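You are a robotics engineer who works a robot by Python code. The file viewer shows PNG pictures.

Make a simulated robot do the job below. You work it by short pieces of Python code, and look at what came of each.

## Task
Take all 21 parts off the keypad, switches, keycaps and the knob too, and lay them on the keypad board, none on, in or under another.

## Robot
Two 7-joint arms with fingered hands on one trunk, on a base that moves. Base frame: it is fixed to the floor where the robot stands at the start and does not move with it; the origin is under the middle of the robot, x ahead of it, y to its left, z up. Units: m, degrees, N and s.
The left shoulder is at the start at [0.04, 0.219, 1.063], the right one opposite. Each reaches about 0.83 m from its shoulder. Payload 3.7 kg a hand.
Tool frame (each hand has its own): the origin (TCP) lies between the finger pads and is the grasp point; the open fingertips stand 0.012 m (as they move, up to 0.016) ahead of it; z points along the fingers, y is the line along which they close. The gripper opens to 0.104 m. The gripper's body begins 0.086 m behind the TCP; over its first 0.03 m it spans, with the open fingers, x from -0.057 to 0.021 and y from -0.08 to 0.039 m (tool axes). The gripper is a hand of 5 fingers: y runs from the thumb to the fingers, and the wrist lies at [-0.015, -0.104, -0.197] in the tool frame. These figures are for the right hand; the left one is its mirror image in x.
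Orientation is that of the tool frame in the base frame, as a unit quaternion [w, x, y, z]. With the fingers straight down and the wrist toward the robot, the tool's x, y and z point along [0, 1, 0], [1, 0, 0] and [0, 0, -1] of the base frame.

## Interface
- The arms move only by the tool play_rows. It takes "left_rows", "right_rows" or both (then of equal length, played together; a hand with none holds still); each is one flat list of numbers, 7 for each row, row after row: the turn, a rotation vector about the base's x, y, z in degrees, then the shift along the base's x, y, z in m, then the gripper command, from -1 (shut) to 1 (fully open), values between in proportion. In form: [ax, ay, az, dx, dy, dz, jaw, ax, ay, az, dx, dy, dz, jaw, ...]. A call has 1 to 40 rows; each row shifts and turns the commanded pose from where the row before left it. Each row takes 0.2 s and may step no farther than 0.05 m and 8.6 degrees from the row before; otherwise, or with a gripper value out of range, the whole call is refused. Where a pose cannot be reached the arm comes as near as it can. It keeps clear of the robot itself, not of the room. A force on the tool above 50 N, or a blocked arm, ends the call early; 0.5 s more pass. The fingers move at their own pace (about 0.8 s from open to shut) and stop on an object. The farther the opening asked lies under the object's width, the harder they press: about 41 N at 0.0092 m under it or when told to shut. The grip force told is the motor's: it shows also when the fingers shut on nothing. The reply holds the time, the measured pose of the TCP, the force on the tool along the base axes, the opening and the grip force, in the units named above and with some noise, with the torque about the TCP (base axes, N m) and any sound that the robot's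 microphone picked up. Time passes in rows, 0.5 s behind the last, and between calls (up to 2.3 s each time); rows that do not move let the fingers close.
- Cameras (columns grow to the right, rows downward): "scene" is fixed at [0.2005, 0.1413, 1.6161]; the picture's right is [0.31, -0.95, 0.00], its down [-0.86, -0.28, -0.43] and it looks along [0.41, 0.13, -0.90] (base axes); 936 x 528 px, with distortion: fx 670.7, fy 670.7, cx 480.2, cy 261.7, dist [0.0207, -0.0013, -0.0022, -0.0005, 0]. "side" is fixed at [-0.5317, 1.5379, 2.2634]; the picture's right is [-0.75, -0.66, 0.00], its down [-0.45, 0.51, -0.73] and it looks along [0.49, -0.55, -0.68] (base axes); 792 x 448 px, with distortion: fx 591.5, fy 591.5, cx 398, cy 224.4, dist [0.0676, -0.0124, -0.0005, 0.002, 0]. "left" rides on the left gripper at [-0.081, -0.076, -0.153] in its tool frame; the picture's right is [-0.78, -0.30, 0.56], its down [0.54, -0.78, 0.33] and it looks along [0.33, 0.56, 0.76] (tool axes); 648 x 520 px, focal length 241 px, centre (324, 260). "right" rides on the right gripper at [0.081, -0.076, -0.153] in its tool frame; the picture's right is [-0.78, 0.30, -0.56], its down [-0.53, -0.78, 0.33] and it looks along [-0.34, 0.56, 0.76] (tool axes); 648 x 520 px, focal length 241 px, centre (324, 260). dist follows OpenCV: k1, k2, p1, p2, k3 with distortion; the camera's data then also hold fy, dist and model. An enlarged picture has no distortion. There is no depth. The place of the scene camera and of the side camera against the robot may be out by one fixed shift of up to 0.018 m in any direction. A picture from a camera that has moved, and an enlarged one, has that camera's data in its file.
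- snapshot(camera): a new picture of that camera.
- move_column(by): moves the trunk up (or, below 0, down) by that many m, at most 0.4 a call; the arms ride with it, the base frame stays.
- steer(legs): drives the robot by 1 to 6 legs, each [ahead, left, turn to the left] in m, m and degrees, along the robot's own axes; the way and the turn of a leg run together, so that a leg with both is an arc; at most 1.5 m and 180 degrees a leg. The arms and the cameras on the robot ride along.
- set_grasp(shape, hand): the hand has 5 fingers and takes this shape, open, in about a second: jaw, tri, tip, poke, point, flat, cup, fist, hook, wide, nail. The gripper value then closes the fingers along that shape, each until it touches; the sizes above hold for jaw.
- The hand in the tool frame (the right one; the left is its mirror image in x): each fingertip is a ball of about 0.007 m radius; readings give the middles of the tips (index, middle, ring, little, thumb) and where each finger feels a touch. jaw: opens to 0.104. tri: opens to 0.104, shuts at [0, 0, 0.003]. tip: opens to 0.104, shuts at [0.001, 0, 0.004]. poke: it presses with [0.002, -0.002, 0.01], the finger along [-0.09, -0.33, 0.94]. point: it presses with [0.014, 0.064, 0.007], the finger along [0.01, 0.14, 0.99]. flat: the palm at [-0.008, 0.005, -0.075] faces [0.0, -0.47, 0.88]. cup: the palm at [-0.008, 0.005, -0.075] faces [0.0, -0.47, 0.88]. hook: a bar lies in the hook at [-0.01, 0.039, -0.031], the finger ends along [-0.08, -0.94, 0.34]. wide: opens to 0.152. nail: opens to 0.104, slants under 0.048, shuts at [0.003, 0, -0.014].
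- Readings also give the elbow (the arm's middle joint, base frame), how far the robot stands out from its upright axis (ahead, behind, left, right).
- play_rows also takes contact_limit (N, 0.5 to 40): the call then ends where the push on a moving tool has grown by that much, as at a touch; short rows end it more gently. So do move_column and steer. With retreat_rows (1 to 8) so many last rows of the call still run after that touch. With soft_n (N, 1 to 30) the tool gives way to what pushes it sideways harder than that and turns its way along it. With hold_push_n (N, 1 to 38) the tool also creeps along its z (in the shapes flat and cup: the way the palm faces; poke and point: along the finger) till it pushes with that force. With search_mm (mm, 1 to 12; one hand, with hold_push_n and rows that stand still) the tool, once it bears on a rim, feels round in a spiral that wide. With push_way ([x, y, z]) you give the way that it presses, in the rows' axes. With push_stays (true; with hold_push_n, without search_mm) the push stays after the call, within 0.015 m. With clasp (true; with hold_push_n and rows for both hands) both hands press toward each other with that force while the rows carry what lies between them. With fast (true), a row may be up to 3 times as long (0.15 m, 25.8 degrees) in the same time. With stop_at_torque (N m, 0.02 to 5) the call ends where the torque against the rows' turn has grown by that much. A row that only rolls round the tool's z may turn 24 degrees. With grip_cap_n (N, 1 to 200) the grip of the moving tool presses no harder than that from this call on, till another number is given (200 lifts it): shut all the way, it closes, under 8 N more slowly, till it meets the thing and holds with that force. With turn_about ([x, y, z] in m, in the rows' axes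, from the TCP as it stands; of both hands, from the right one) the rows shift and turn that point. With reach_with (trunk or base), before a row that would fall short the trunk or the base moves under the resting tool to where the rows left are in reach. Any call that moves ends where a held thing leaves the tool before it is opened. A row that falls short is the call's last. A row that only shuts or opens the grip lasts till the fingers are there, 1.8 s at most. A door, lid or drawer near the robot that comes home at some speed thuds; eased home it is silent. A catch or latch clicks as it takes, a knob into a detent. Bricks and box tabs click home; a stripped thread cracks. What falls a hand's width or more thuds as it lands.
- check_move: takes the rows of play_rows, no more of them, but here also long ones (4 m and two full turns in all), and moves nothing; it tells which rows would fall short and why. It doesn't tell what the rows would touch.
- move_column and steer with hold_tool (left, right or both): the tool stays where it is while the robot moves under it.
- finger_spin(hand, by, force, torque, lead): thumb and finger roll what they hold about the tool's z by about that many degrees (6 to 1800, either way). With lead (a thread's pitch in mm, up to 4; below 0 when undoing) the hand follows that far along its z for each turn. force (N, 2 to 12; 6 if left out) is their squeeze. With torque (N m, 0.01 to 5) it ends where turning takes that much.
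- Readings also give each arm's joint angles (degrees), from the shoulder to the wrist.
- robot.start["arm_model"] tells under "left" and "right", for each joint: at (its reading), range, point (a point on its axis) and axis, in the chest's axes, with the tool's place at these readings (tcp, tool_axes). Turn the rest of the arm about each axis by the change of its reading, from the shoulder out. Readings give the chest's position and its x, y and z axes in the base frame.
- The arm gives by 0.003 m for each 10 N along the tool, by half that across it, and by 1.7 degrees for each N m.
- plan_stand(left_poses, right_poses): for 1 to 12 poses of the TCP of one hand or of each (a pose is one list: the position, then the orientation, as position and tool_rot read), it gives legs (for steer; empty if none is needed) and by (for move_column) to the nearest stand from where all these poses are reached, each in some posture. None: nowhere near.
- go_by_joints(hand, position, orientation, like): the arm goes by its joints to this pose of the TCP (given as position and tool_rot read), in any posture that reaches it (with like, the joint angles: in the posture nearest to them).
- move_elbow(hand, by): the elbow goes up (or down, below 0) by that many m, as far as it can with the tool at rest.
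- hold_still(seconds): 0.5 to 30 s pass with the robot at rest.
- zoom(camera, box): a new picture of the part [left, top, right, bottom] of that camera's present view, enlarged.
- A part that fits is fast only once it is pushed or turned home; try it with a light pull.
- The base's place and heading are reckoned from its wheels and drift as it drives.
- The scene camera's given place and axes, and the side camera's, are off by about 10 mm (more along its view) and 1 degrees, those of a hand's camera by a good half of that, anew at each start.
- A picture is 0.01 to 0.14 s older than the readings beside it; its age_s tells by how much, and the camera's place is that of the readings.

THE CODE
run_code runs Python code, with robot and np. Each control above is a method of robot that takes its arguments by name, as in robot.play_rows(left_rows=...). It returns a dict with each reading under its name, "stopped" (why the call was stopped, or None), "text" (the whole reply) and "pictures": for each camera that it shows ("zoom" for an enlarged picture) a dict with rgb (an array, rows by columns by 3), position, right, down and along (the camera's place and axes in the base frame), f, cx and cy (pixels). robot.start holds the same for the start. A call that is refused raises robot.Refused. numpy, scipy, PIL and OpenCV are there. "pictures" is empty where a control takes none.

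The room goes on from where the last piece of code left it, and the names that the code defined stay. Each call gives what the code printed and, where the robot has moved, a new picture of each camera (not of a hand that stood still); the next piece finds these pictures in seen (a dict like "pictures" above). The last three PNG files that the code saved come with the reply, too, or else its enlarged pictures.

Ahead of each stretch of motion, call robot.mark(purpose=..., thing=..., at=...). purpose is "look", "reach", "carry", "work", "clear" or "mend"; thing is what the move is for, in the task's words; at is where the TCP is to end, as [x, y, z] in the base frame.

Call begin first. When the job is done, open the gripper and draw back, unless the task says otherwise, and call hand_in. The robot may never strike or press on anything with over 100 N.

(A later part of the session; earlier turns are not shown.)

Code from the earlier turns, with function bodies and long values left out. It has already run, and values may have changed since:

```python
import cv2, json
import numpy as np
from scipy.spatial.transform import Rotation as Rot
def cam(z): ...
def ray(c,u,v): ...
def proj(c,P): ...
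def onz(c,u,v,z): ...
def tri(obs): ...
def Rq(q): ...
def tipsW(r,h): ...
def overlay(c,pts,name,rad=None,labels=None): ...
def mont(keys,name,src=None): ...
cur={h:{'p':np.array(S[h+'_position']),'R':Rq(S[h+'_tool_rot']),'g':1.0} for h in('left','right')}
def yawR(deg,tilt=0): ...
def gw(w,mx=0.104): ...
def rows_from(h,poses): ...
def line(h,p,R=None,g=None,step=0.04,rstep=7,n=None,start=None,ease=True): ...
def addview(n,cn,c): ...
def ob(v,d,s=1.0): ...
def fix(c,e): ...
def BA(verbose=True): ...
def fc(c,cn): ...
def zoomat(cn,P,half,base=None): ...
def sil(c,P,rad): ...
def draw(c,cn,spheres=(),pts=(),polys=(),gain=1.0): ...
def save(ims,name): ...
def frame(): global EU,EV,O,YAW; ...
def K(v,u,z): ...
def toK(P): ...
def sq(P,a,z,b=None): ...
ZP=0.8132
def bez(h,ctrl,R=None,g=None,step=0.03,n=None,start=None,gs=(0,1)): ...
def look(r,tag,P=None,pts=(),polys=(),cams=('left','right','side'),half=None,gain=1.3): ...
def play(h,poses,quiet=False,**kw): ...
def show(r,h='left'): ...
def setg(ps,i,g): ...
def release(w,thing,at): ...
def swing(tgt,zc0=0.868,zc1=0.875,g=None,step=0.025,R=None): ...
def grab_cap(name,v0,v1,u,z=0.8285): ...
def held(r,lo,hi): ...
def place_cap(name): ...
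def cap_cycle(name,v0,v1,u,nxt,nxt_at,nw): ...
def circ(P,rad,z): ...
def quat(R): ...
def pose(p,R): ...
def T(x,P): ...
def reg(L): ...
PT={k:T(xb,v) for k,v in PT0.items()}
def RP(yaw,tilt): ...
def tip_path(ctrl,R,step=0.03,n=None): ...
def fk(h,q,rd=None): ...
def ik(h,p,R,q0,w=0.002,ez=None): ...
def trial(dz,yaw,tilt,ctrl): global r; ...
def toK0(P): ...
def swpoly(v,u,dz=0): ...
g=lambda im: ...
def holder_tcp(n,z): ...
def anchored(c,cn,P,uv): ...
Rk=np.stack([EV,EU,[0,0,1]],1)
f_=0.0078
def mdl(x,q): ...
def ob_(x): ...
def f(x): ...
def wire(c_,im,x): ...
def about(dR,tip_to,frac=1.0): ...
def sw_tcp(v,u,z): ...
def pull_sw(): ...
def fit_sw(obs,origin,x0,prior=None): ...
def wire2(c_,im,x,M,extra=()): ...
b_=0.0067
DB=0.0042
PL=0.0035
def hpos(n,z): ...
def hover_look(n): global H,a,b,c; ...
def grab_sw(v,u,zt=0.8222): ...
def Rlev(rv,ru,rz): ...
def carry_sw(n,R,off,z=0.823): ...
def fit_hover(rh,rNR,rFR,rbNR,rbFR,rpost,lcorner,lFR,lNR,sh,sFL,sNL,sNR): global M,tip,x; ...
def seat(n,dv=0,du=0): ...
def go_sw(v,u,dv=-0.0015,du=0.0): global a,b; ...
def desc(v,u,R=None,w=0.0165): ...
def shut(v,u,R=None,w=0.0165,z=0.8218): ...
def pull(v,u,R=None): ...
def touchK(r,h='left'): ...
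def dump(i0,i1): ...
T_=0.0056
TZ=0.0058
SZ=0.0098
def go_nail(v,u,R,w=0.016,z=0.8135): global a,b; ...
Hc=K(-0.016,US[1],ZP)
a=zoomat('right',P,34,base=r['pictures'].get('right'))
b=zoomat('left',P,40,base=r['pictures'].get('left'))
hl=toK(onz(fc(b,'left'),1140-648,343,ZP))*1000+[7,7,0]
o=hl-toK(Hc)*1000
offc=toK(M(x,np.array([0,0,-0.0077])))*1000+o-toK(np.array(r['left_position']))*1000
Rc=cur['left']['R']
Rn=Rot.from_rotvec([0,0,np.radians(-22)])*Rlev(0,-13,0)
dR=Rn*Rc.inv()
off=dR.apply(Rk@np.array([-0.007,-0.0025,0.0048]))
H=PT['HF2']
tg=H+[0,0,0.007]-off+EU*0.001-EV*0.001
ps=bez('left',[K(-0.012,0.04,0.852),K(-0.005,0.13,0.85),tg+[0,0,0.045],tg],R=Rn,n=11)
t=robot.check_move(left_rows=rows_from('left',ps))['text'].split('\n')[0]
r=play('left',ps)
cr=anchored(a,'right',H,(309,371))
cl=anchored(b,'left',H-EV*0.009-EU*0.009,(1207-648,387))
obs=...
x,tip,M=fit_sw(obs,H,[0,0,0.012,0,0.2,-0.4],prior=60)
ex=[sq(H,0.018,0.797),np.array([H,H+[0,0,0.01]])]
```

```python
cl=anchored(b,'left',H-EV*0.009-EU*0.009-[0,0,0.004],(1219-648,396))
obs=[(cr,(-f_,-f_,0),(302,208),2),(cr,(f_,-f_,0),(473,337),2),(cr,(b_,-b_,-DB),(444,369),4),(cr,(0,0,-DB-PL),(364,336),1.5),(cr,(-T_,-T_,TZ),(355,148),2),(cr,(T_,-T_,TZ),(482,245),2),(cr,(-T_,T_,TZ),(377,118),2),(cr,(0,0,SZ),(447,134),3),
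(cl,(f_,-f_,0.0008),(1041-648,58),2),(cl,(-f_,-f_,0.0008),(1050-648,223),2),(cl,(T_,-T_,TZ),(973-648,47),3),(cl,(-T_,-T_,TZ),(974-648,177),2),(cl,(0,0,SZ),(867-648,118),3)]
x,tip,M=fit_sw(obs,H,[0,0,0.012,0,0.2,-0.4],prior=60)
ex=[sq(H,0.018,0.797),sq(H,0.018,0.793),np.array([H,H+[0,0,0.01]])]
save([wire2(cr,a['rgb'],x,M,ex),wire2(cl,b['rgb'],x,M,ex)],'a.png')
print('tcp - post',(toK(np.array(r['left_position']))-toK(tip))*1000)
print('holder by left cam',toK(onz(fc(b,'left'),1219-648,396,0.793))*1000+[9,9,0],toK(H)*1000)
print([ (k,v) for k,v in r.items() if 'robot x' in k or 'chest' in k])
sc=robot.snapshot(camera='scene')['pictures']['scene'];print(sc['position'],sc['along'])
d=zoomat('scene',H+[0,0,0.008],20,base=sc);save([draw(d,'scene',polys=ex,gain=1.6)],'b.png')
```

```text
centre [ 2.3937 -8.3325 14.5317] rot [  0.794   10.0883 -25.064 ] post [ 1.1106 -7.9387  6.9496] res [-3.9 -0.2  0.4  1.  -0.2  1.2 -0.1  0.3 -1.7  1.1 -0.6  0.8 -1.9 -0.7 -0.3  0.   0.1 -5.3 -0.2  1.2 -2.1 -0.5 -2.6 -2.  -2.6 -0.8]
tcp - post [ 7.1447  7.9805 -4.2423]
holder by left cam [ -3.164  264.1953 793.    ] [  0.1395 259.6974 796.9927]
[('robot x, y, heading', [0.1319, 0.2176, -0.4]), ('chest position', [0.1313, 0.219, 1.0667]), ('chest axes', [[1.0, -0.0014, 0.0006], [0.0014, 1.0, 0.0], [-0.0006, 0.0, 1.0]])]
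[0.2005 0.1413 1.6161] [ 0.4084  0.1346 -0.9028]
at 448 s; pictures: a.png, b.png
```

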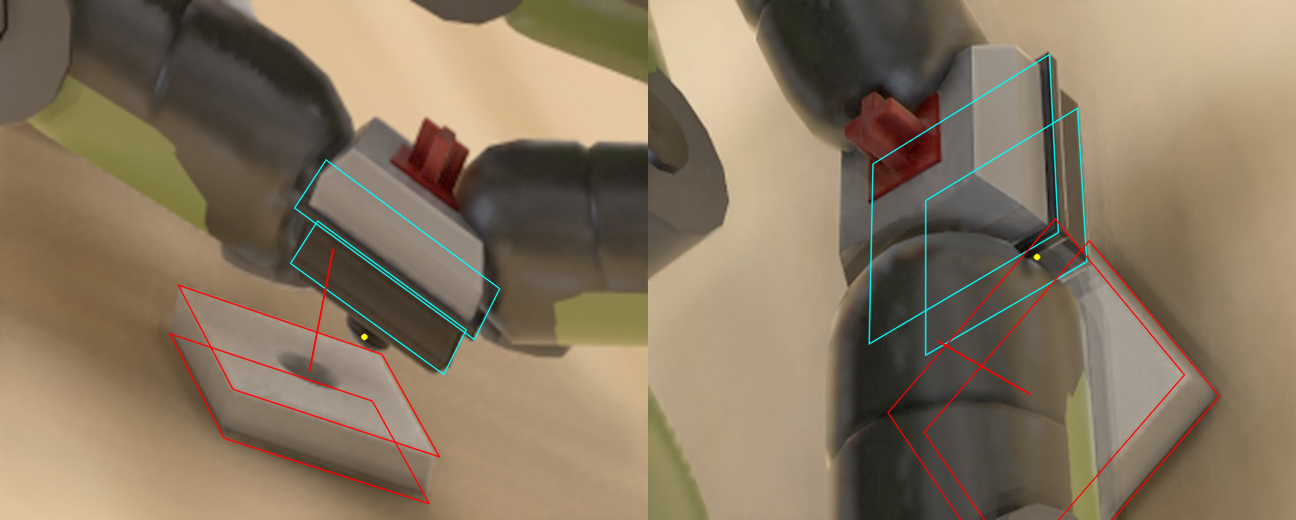

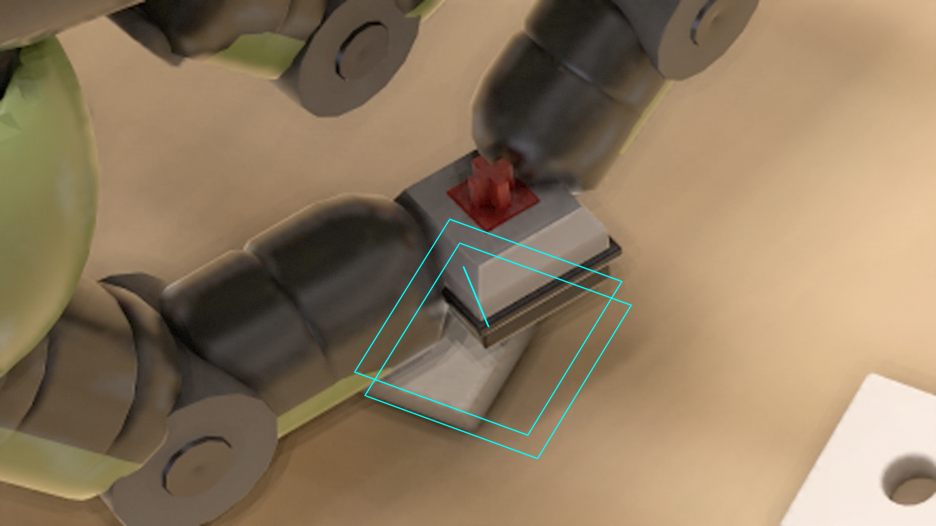

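```python
cs=anchored(d,'scene',H-EV*0.009-EU*0.009-[0,0,0.004],(478,432))
obs+=[(cs,(-f_,-f_,0.0008),(481,328),2),(cs,(f_,-f_,0.0008),(620,247),2),(cs,(-f_,f_,0.0008),(444,289),30),(cs,(-T_,-T_,TZ),(479,262),2),(cs,(T_,-T_,TZ),(580,206),2),(cs,(-T_,T_,TZ),(398,197),2),(cs,(0,0,SZ),(493,168),3)]
x,tip,M=fit_sw(obs,H,x,prior=60)
s0=robot.start['pictures']['scene']['rgb'];s1=sc['rgb']
def shift_at(px,py,h=14):
    A=cv2.cvtColor(s0,cv2.COLOR_RGB2GRAY).astype(np.float32);B=cv2.cvtColor(s1,cv2.COLOR_RGB2GRAY).astype(np.float32)
    T=cv2.resize(A[py-h:py+h,px-h:px+h],None,fx=6,fy=6,interpolation=cv2.INTER_CUBIC);S=cv2.resize(B[py-h-8:py+h+8,px-h-8:px+h+8],None,fx=6,fy=6,interpolation=cv2.INTER_CUBIC)
    m=cv2.matchTemplate(S,T,cv2.TM_CCOEFF_NORMED);_,mx,_,l=cv2.minMaxLoc(m)
    return np.round(np.array(l)/6-8,2),round(mx,2)
for nm,p in [('R2',(367,145)),('R3',(646,241)),('R4',(741,274)),('HF3',(340,197)),('board FR',(805,262)),('board FL',(264,80)),('bench FR',(843,160)),('scrap',(335,52)),('tower',(770,140)),('tower base',(702,195)),('bin',(600,35)),('bench NR',(780,432))]:
    print(nm,shift_at(*p))
```

```text
centre [ 2.2041 -8.9234 14.6869] rot [  1.0998   9.8483 -25.995 ] post [ 0.9649 -8.4869  7.0998] res [ -4.7  -0.2  -0.3   1.3  -0.5   1.4   0.2   0.8  -2.3   1.2  -1.2   1.   -1.3  -0.4  -0.4   0.2   4.   -8.1   2.6  -0.5   0.4  -2.6   0.5  -4.3  -0.4  -3.1
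  -7.8  -8.6  -4.   -7.7  -2.6  -2.8  -6.2  -6.8  -3.8  -7.3  -1.5 -12.7  -4.5  -5.3]
R2 (array([-2.67, -1.83]), 0.99)
R3 (array([-3.33, -2.  ]), 0.98)
R4 (array([-4.  , -0.17]), 0.51)
HF3 (array([-2.67, -1.83]), 0.85)
board FR (array([-3.5 , -2.17]), 0.99)
board FL (array([ 0.17, -0.17]), 1.0)
bench FR (array([0., 0.]), 1.0)
scrap (array([-0.17, -0.17]), 1.0)
tower (array([0., 0.]), 0.99)
tower base (array([0., 0.]), 1.0)
bin (array([0., 0.]), 1.0)
bench NR (array([-3.  , -7.83]), 0.39)
at 448 s; pictures: none, as the robot has not moved
```

```python
p=cur['left']['p'].copy();Rc=cur['left']['R']
base=p-(EV*0.0004-EU*0.0080)
r=play('left',[(p+(base-p)*0.6-[0,0,0.001],Rc,-1),(base-[0,0,0.003],Rc,-1)]);touchK(r)
a=zoomat('right',H+[0,0,0.006],16,base=r['pictures'].get('right'));d=zoomat('scene',H+[0,0,0.008]+EU*0.004,20,base=sc)
save([g(a['rgb']),g(d['rgb'])],'a.png')
```

```text
t 451.9 K [  7.  269.2 797. ] cmd [  7.  269.  797.8] rv [ -3.4 -12.5 -22.1] F [-0.8, 0.1, 0.9] M [0.03, -0.02, 0.05] w 0.0069 ff 1.6 {'left_touch': [None, None, None, None, [-0.0032, -0.0083, -0.011]]} 
tips [[10.4, 263.0, 812.2], [-9.1, 271.8, 808.9]] touch [(4, [-3.9, 270.2, 805.9])]
at 454 s; pictures: scene, left, side, a.png
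```

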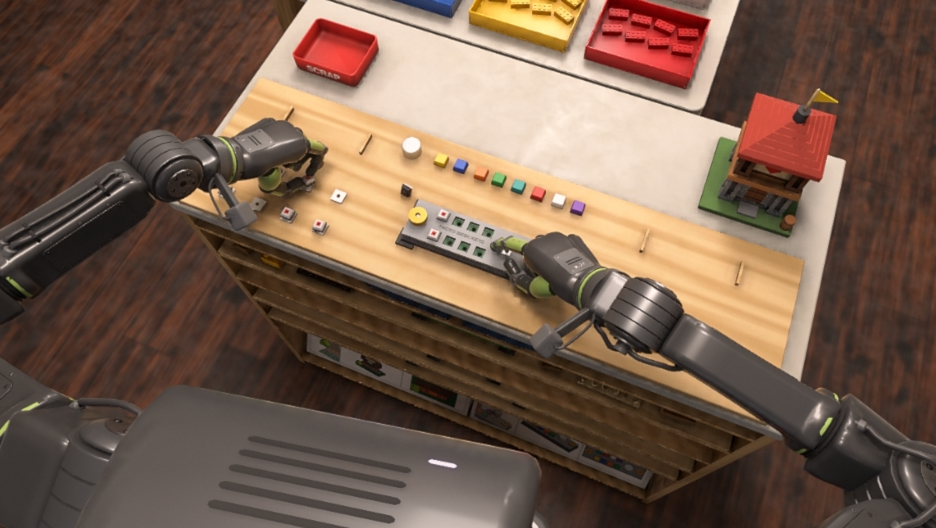

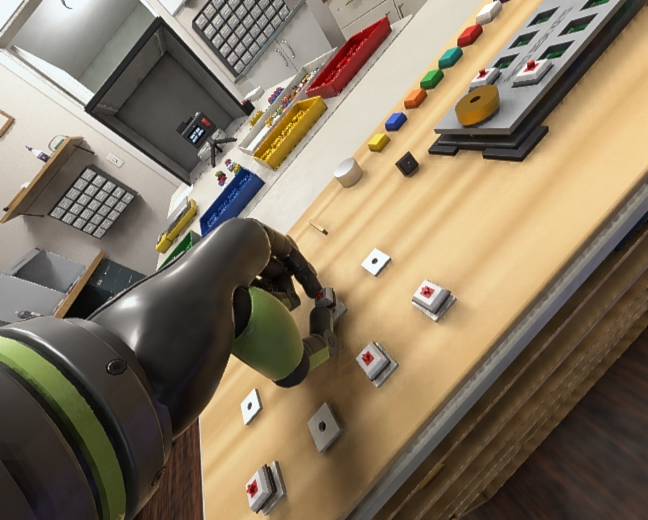

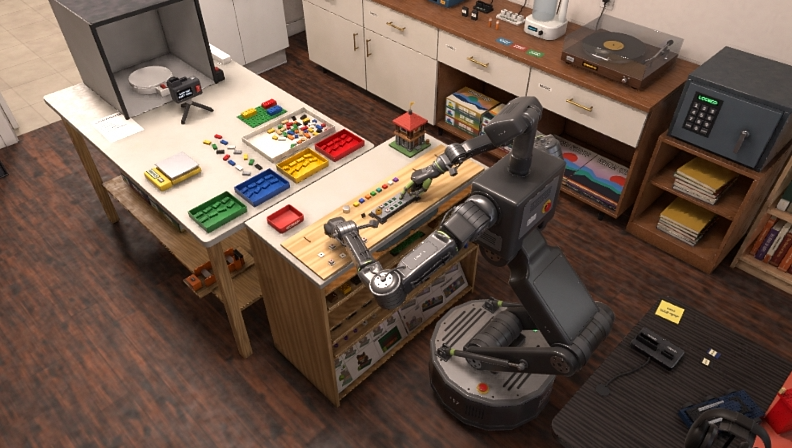

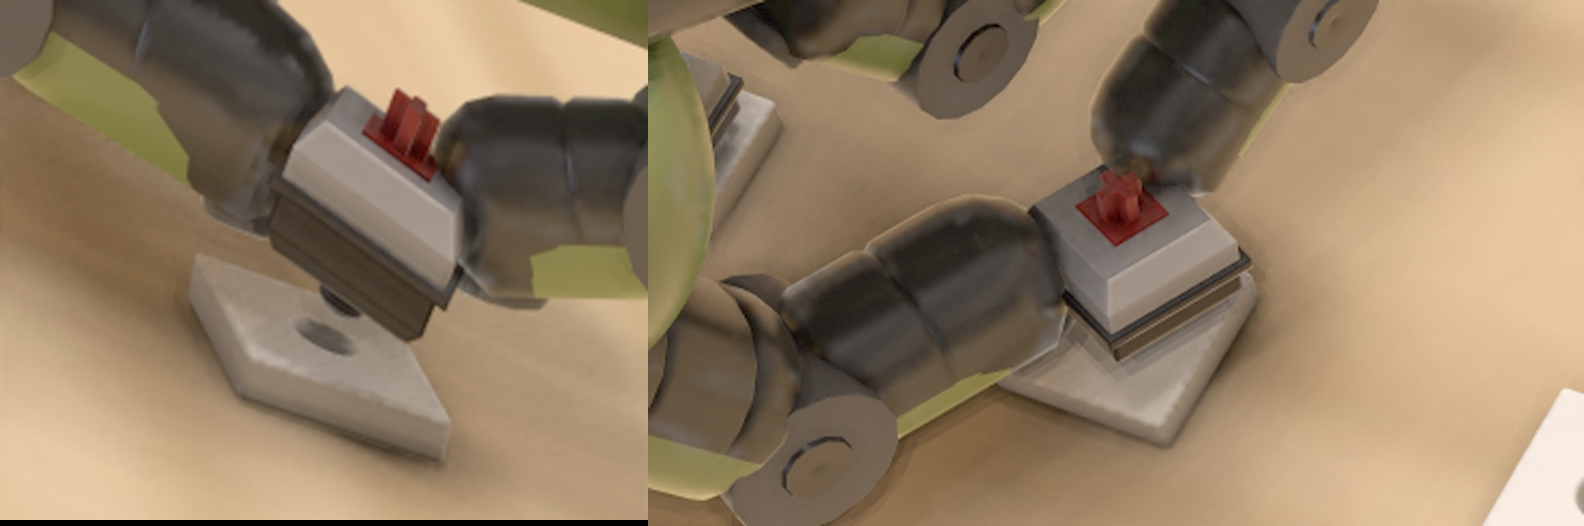

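```python
p=cur['left']['p'].copy()+EU*0.0005
r=play('left',[(p-[0,0,dz],Rc,-1) for dz in (0.002,0.004,0.0055,0.007)],contact_limit=2);touchK(r)
a0=zoomat('right',H+[0,0,0.006],16,base=r['pictures'].get('right'))
robot.mark(purpose='clear',thing='switch',at=list(cur['left']['p']))
G=gw(0.021);p=cur['left']['p'].copy()
r=play('left',[(p,Rc,G),(p,Rc,G)]);touchK(r)
a=zoomat('right',H+[0,0,0.006],16,base=r['pictures'].get('right'));d=zoomat('scene',H+[0,0,0.008]+EU*0.004,20,base=sc)
save([g(a0['rgb']),g(a['rgb'])],'a.png');save([g(d['rgb'])],'b.png')
```

```text
t 458.9 K [  6.5 270.6 791.4] cmd [  7.  269.5 791.4] rv [ -3.4 -12.5 -22.1] F [-0.3, 0.2, 1.3] M [0.0, 0.04, 0.0] w 0.0078 ff 1.4 {'left_touch': [None, None, None, None, [-0.0034, -0.0151, -0.0079]]} STOP stopped in row 4 (left hand): the force on the tool changed by as much as was asked; the commanded pose now lies on the row's line, as far along as the tool got
tips [[12.1, 264.0, 806.8], [-9.6, 273.2, 803.3]] touch [(4, [-10.0, 273.7, 795.7])]
t 460.4 K [  6.6 270.1 791.4] cmd [  7.  269.5 791.4] rv [ -3.4 -12.4 -22.1] F [-0.1, -0.4, 2.2] M [-0.01, -0.01, -0.03] w 0.0208 ff 0.0 {'left_touch': [None, None, None, None, [-0.0026, -0.0165, -0.0077]]} 
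tips [[17.1, 261.9, 808.2], [-15.2, 276.1, 802.1]] touch [(4, [-10.9, 274.5, 795.3])]
at 460 s; pictures: scene, left, side, a.png, b.png
```

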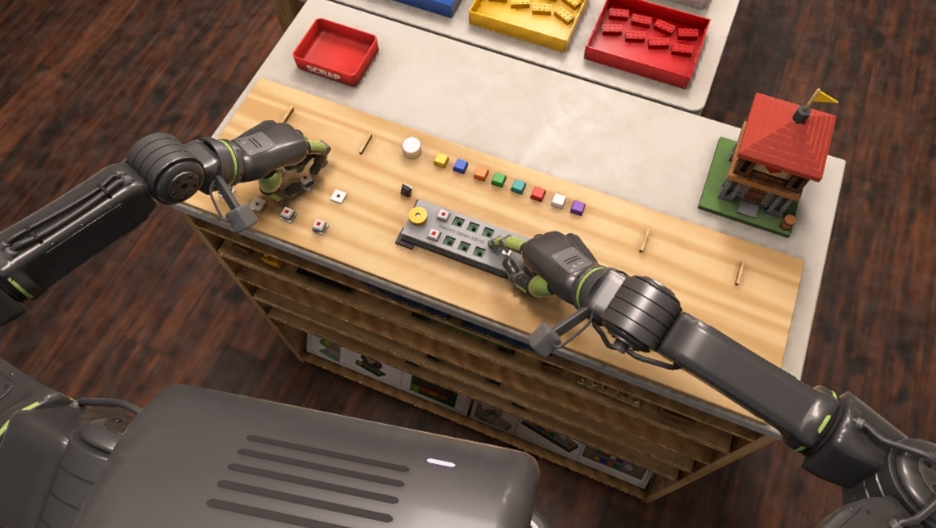

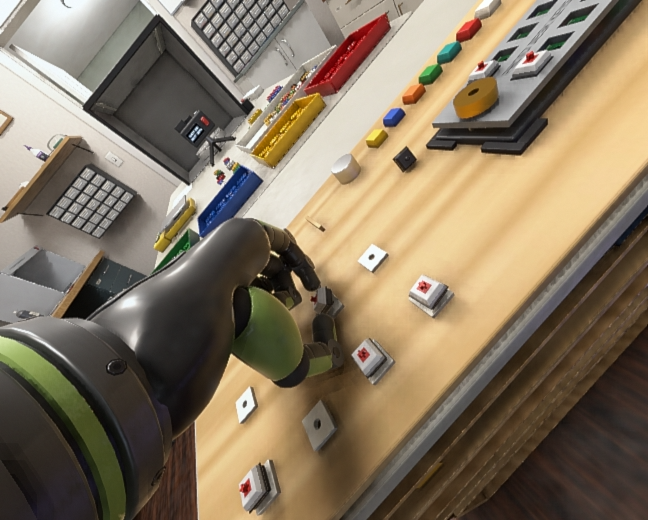

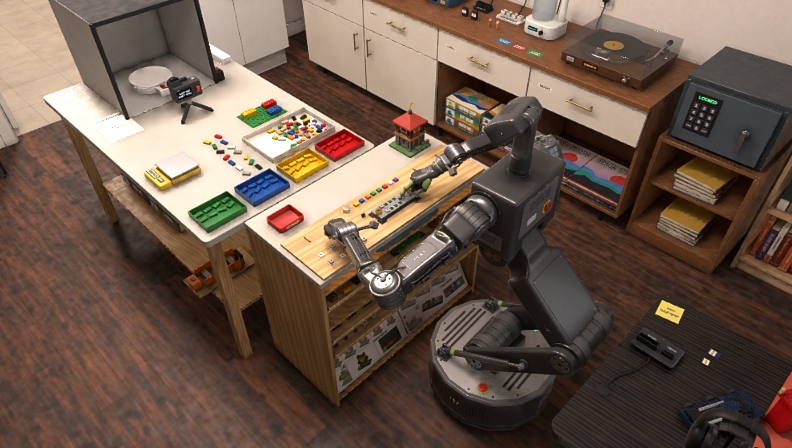

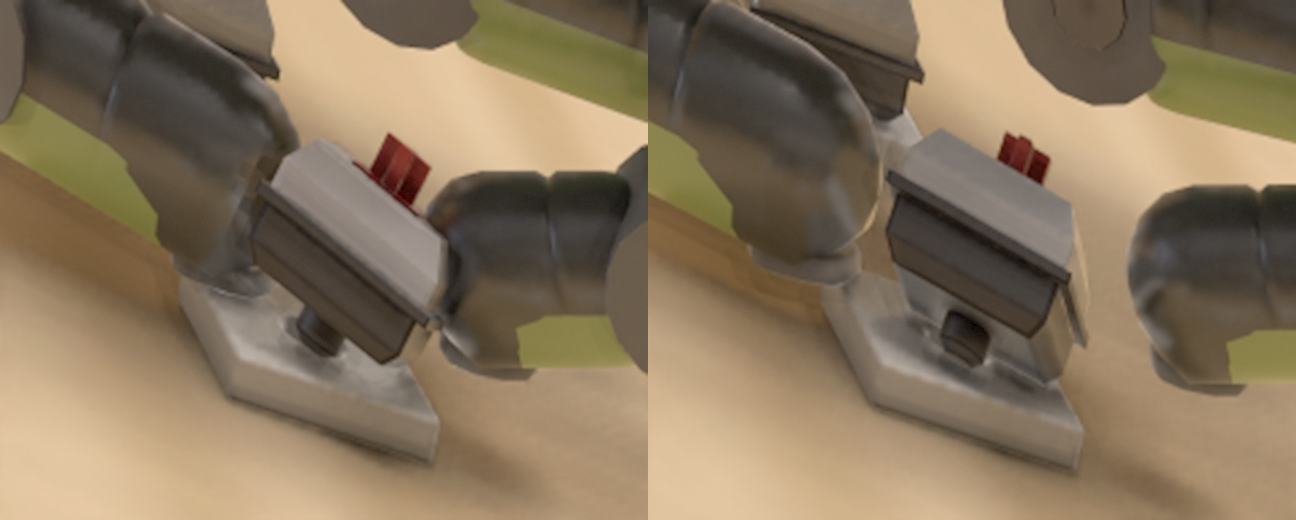

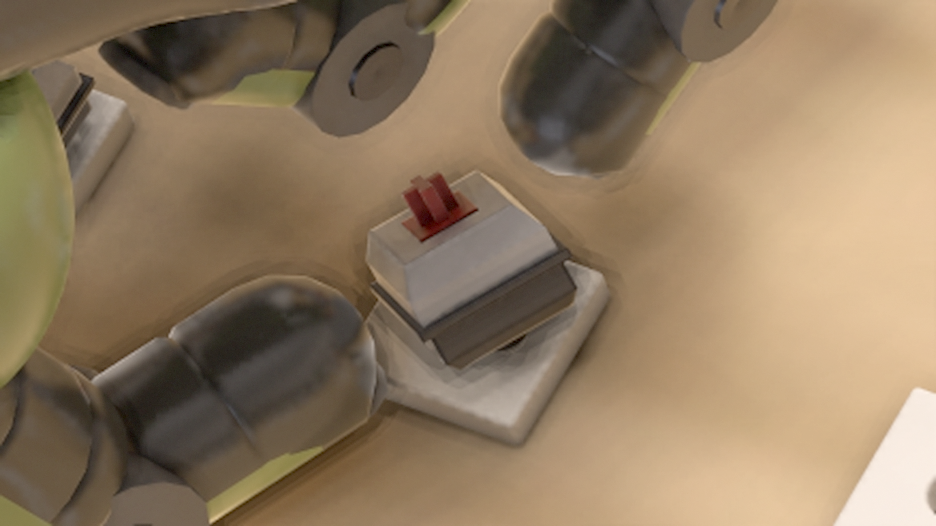

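```python
robot.mark(purpose='mend',thing='switch',at=list(cur['left']['p']+EU*0.003))
p=cur['left']['p'].copy()+[0,0,0.001]+EU*0.001
r=play('left',[(p,Rc,gw(0.017)),(p,Rc,-1),(p,Rc,-1),(p,Rc,-1)],grip_cap_n=1.2);touchK(r)
a0=zoomat('right',H+[0,0,0.006],16,base=r['pictures'].get('right'));d=zoomat('scene',H+[0,0,0.008]+EU*0.004,20,base=sc)
save([g(a0['rgb']),g(d['rgb'])],'a.png')
```

```text
t 463.9 K [  7.9 270.2 791.8] cmd [  7.  270.5 792.4] rv [ -3.4 -12.4 -22.1] F [-0.1, 0.8, 1.0] M [0.01, 0.0, 0.04] w 0.0126 ff 1.5 {'left_touch': [None, None, None, None, [-0.0028, -0.0158, -0.0071]]} 
tips [[15.8, 263.5, 807.0], [-9.1, 273.9, 802.9]] touch [(4, [-8.9, 274.1, 795.2])]
at 464 s; pictures: scene, left, side, a.png
```

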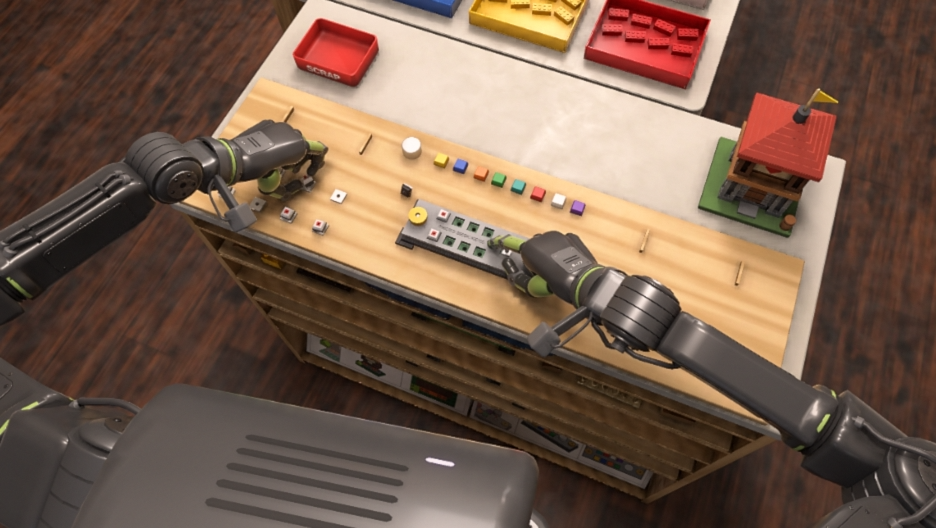

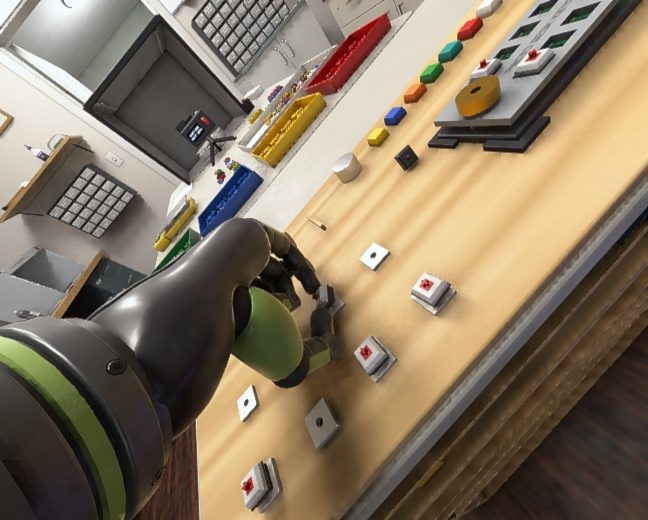

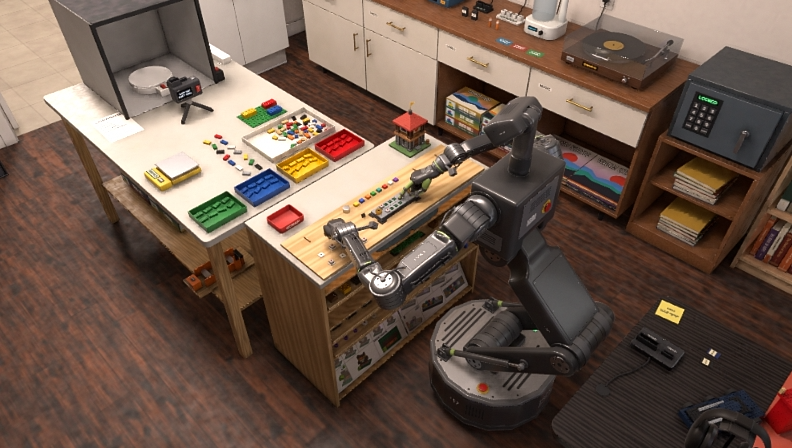

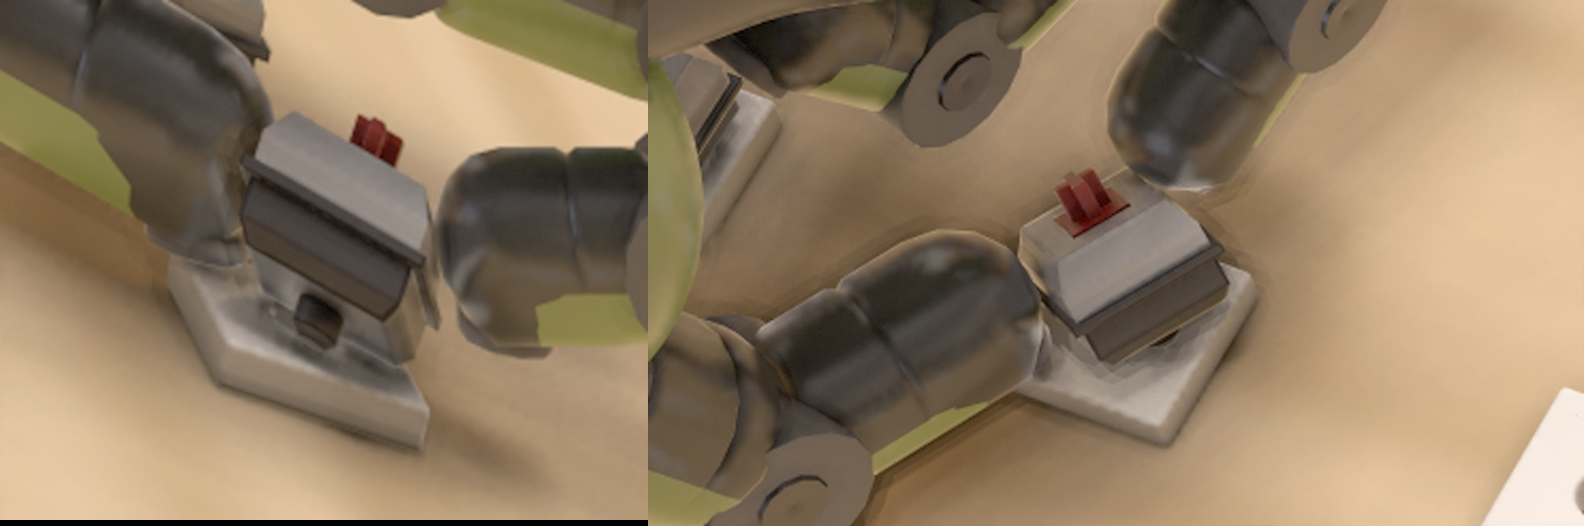

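```python
p=cur['left']['p'].copy()+[0,0,0.0018]
r=play('left',[(p,Rc,-1)]*3,grip_cap_n=1.5);touchK(r)
a0=zoomat('right',H+[0,0,0.006],16,base=r['pictures'].get('right'));d=zoomat('scene',H+[0,0,0.008]+EU*0.004,20,base=sc)
save([g(a0['rgb']),g(d['rgb'])],'a.png')
```

```text
t 464.9 K [  7.2 268.8 794.6] cmd [  7.  270.5 794.2] rv [ -3.4 -12.5 -22.1] F [0.7, -1.2, -0.5] M [0.02, 0.02, 0.01] w 0.0069 ff 0.0 {} 
tips [[10.5, 263.1, 811.0], [-8.3, 271.9, 806.9]] touch []
at 467 s; pictures: scene, left, side, a.png
```

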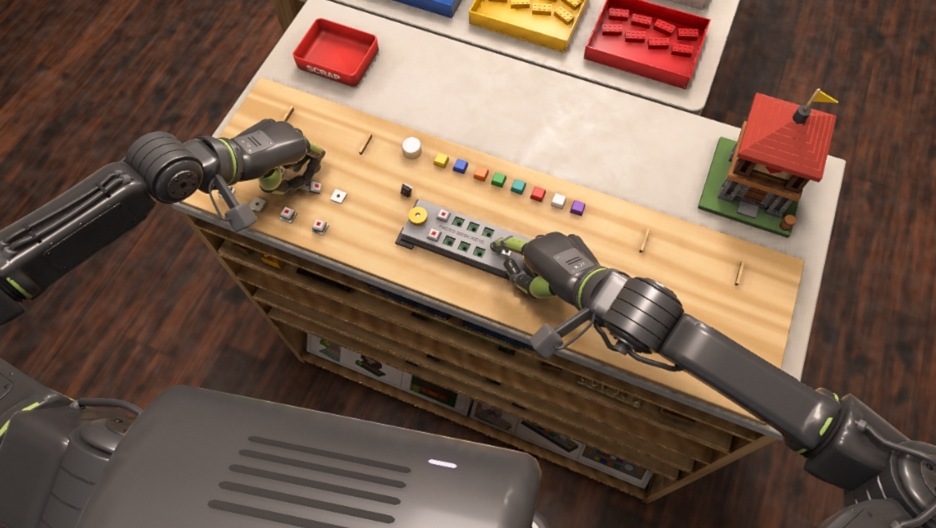

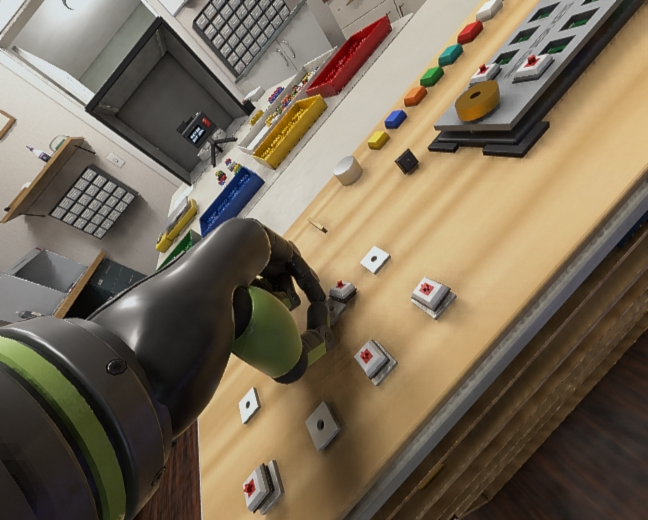

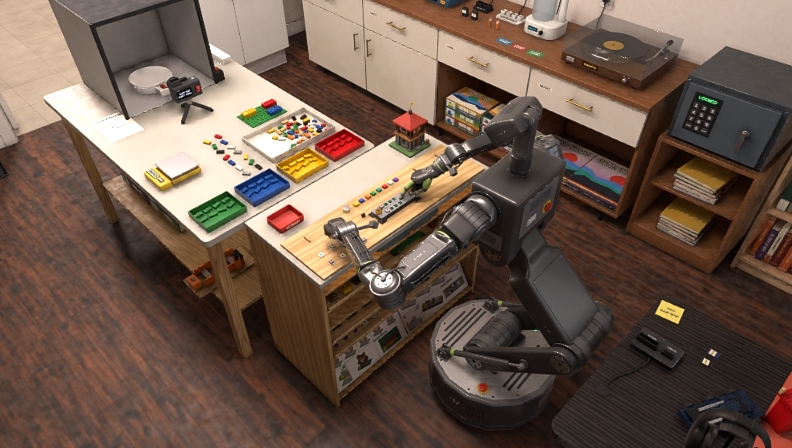

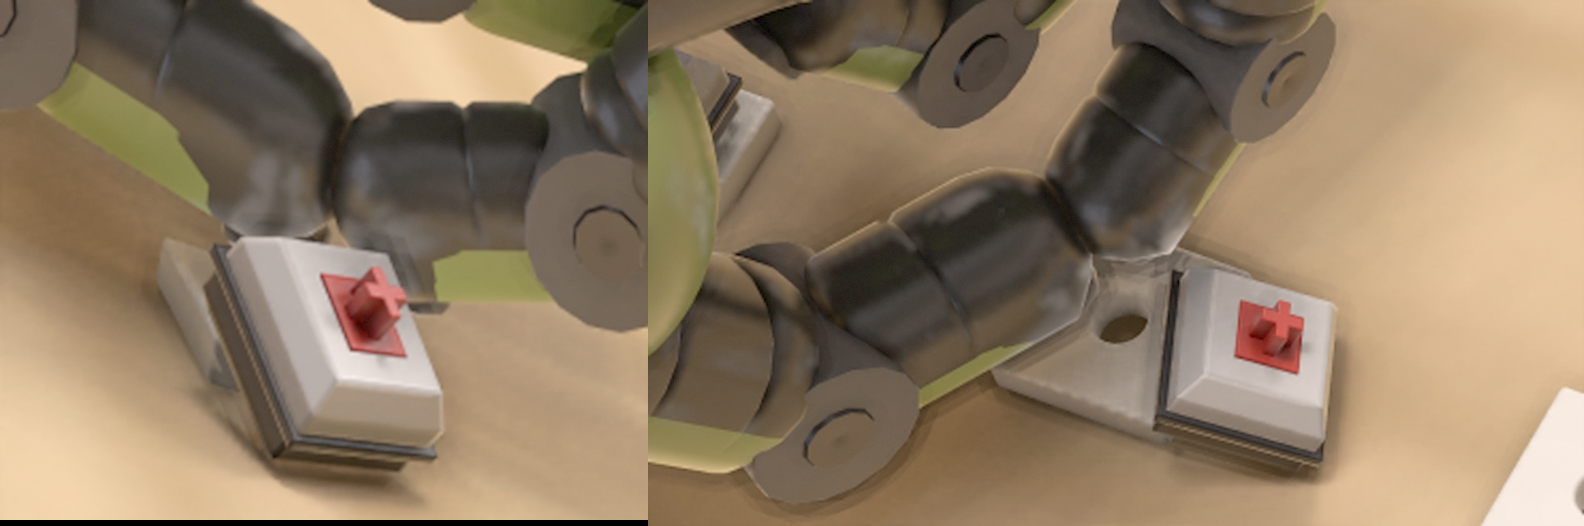

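```python
RY=Rlev(0,0,-100)
sw=K(0.0185,0.057,0)
tg=sw-RY.apply([-0.003,-0.0004,0]);tg[2]=0.816
print(toK(tg)*1000)
robot.mark(purpose='reach',thing='switch',at=list(tg-[0,0,0.012]))
p=cur['left']['p'];G=gw(0.015)
ps=[(p+[0,0,0.008],cur['left']['R'],-1)]
ps+=bez('left',[[p[0],p[1],0.862],[tg[0],tg[1],0.89],tg],R=RY,n=14,start=ps[0])
ps=setg(ps,4,G)
t=robot.check_move(left_rows=rows_from('left',ps+[(tg-[0,0,0.013],RY,G)]))['text'];print(t[:600])
print(np.round([toK(q[0])*1000 for q in ps],0).tolist())
```

```text
[ 21.385   56.0851 816.    ]
every row is in reach
left fingertips at the last pose, as now bent (base frame): [[0.614, 0.344, 0.817], [0.628, 0.347, 0.853], [0.644, 0.347, 0.861], [0.656, 0.346, 0.867], [0.619, 0.356, 0.818]]
[[7.0, 270.0, 802.0], [7.0, 268.0, 813.0], [8.0, 260.0, 825.0], [9.0, 246.0, 835.0], [10.0, 228.0, 844.0], [11.0, 208.0, 851.0], [13.0, 187.0, 856.0], [14.0, 164.0, 859.0], [16.0, 141.0, 860.0], [17.0, 119.0, 859.0], [19.0, 98.0, 856.0], [20.0, 79.0, 849.0], [21.0, 65.0, 839.0], [21.0, 58.0, 827.0], [21.0, 56.0, 816.0]]
at 468 s; pictures: scene, side
```

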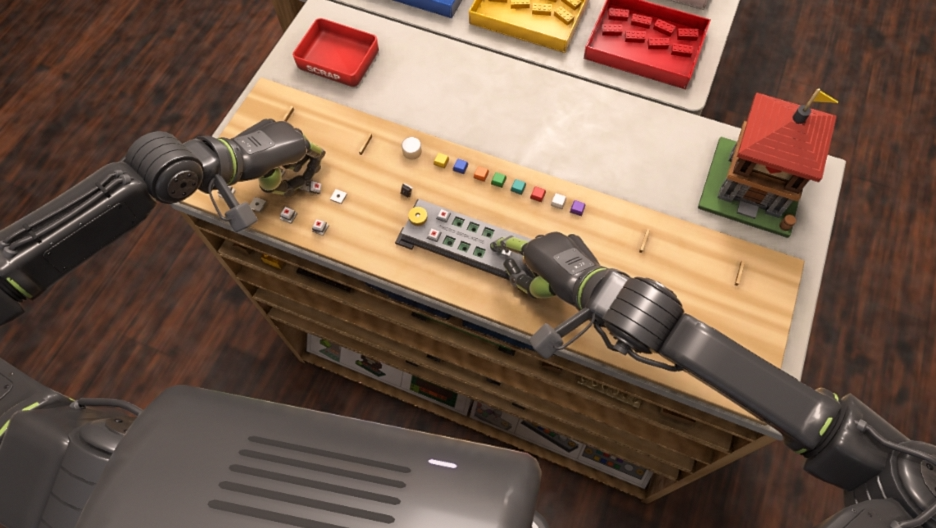

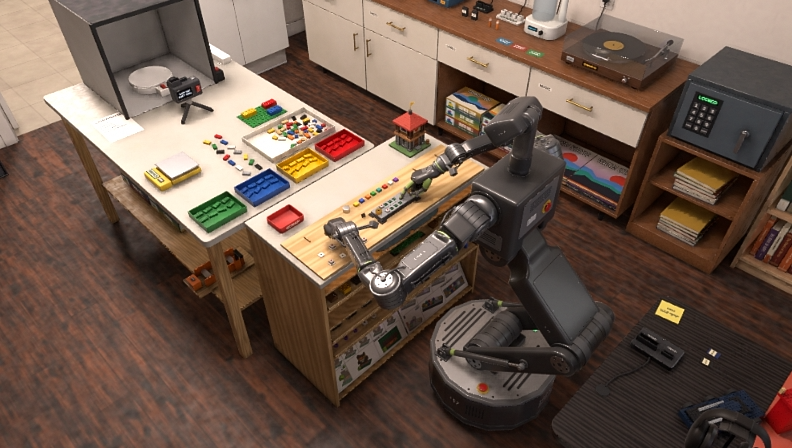

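```python
r=play('left',ps);touchK(r);show(r,'right');print(r['left_elbow'],r['left_joint angles'])
P=K(0.018,0.057,0.82)
a=zoomat('right',P,32,base=r['pictures'].get('right'));b=zoomat('left',P,40,base=r['pictures'].get('left'))
t=tipsW(r,'left')
save([g(a['rgb']),draw(b,'left',[(t[0],0.0072),(t[4],0.0082)],polys=swpoly(0.0185,0.057,0.0013),gain=1.8)],'a.png')
```

```text
t 472.4 K [  7.2 269.  794.7] cmd [  7.2 269.  794.7] rv [ -3.5 -12.5 -22. ] F [0.2, -1.0, 0.2] M [0.01, 0.02, -0.03] w 0.0 ff 1.4 {} STOP stopped in row 2 (left hand): the held thing left the tool; the commanded pose is now the measured one
tips [[5.4, 265.4, 808.9], [-4.4, 271.3, 807.1]] touch []
t 472.4 K [-30.  -81.3 800. ] cmd [-30.7 -79.6 798.9] rv [14.8 -7.8 49.7] F [0.6, -2.0, 9.4] M [0.01, -0.1, -0.01] w 0.0 ff 0.1 {} STOP stopped in row 2 (left hand): the held thing left the tool; the commanded pose is now the measured one
[0.2191, 0.7416, 0.9863] [20.4, 75.0, -29.7, 107.5, 76.0, -36.3, -2.5]
at 475 s; pictures: scene, side, a.png
```

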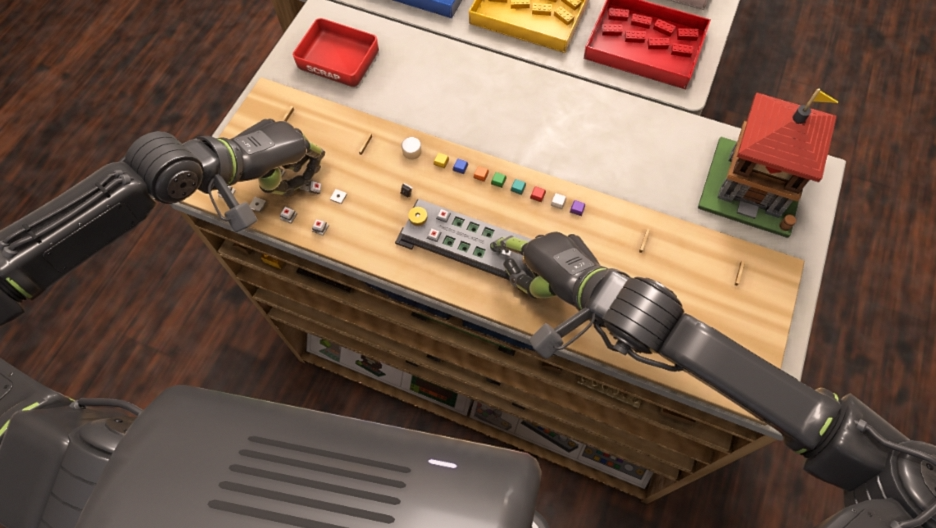

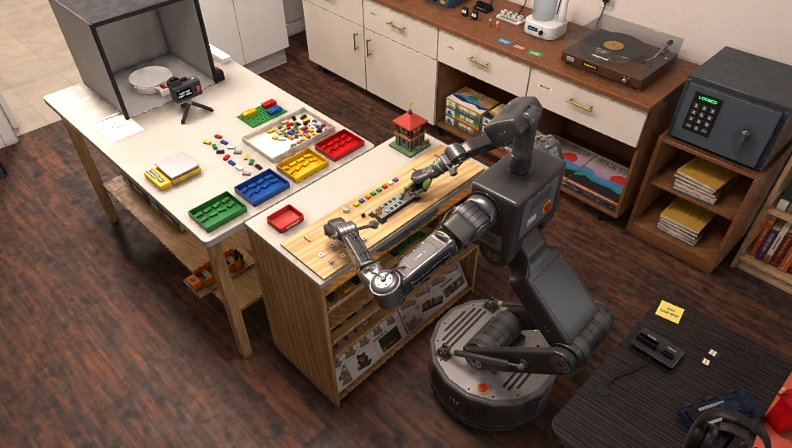

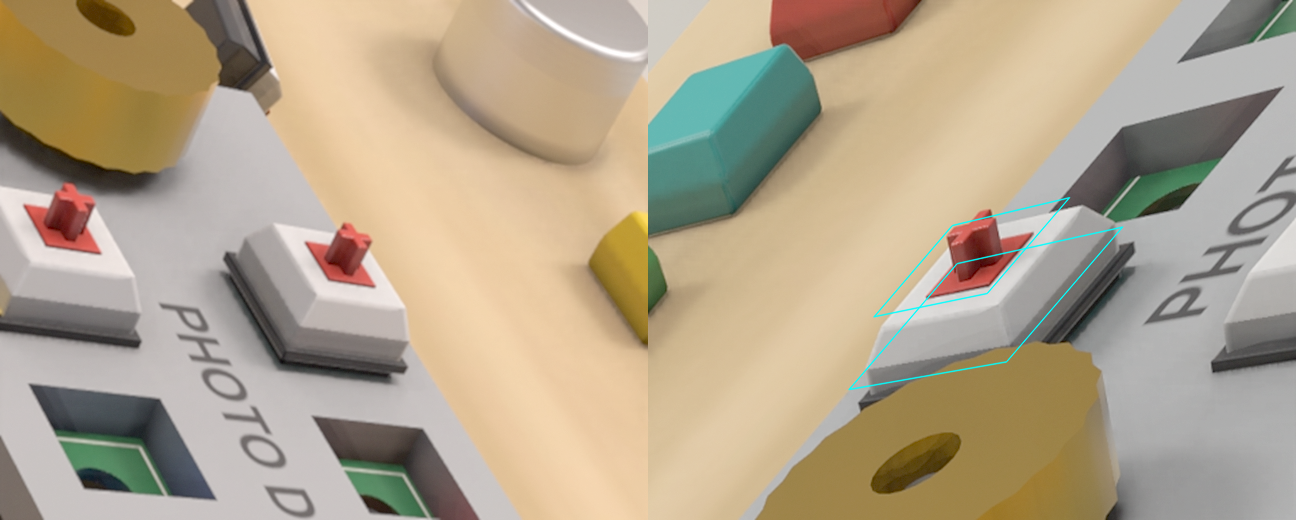

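```python
r=play('left',ps);touchK(r);show(r,'right');print(r['left_elbow'],r['left_joint angles'])
a=zoomat('right',P,32,base=r['pictures'].get('right'));b=zoomat('left',P,40,base=r['pictures'].get('left'))
t=tipsW(r,'left')
save([g(a['rgb']),draw(b,'left',[(t[0],0.0072),(t[4],0.0082)],polys=swpoly(0.0185,0.057,0.0013),gain=1.8)],'a.png')
```

```text
t 482.5 K [ 23.   57.6 816.7] cmd [ 21.4  56.1 816. ] rv [  0.2   0.2 -99.9] F [-0.5, 0.6, 0.0] M [-0.01, 0.01, 0.02] w 0.0148 ff 0.0 {} 
tips [[17.8, 43.6, 829.0], [23.7, 73.8, 831.7]] touch []
t 482.5 K [-29.8 -83.  800.4] cmd [-30.7 -79.6 798.9] rv [14.8 -7.9 49.7] F [-3.8, -10.5, 17.6] M [1.23, -0.77, -0.15] w 0.0 ff 0.0 {} 
[0.4172, 0.597, 0.9365] [58.9, 32.1, -48.2, 81.6, 93.3, -91.8, -63.0]
at 485 s; pictures: scene, left, side, a.png
```

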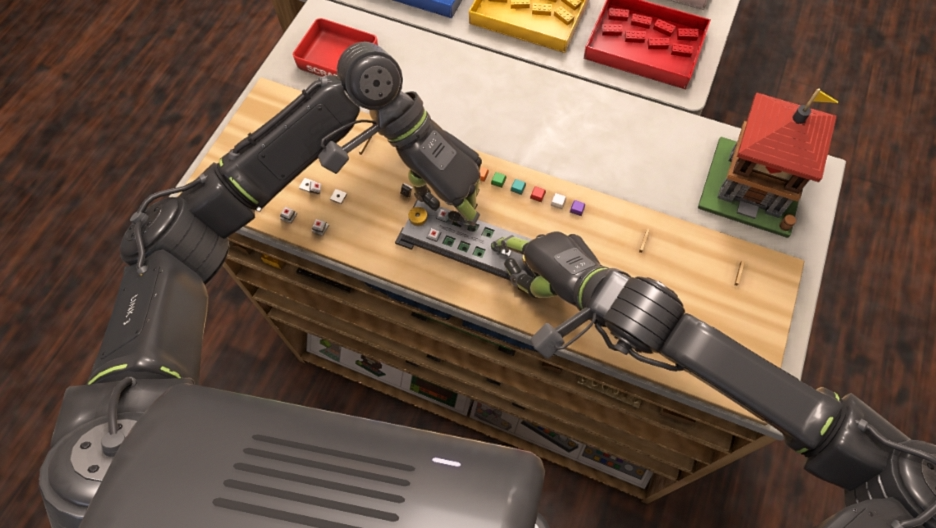

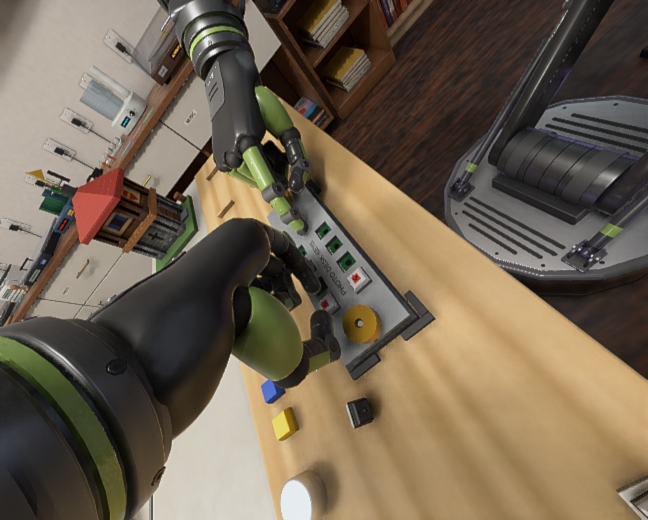

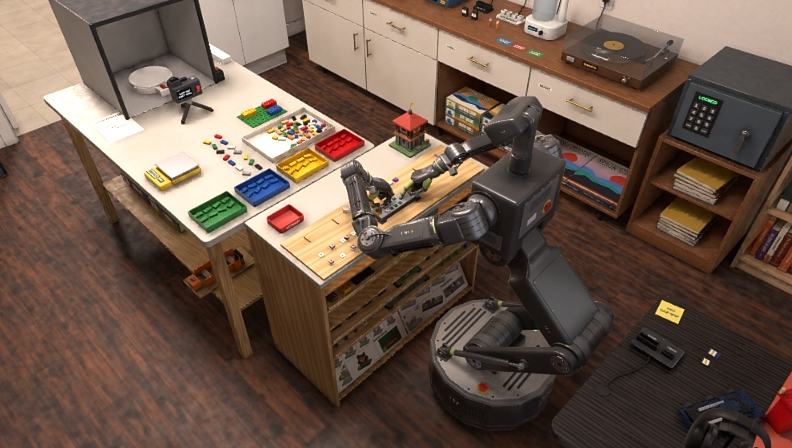

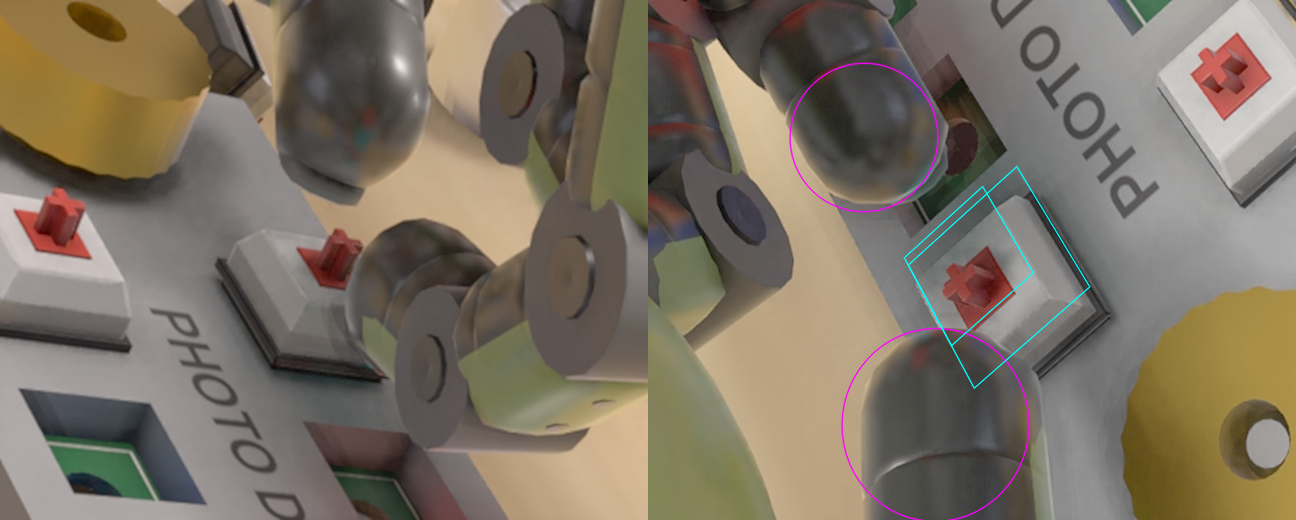

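```python
cl0=fc(b,'left')
def Lk(uv,z,bias=(10,-5)): return toK(onz(cl0,uv[0]-648-bias[0],uv[1]-bias[1],z))*1000
for nm,uv,z in [('fl near-left',(1110,314),ZP+0.002),('fl near-right',(1030,197),ZP+0.002),('stem top',(962,287),ZP+0.0112),('hole1 near-left',(1006,153),ZP),('nut stud',(1268,443),0.823),('near sw stem',(1213,68),ZP+0.010),('near fl far-left',(1243,204),ZP+0.0008)]: print(nm,np.round(Lk(uv,z),1))
```

```text
fl near-left [ 11.6  68.  815.2]
fl near-right [ 12.5  52.4 815.2]
stem top [ 19.5  60.6 824.4]
hole1 near-left [ 13.   45.3 813.2]
nut stud [  2.6  90.7 823. ]
near sw stem [-12.2  60.3 823.2]
near fl far-left [ -4.9  67.8 814. ]
at 485 s; pictures: none, as the robot has not moved
```

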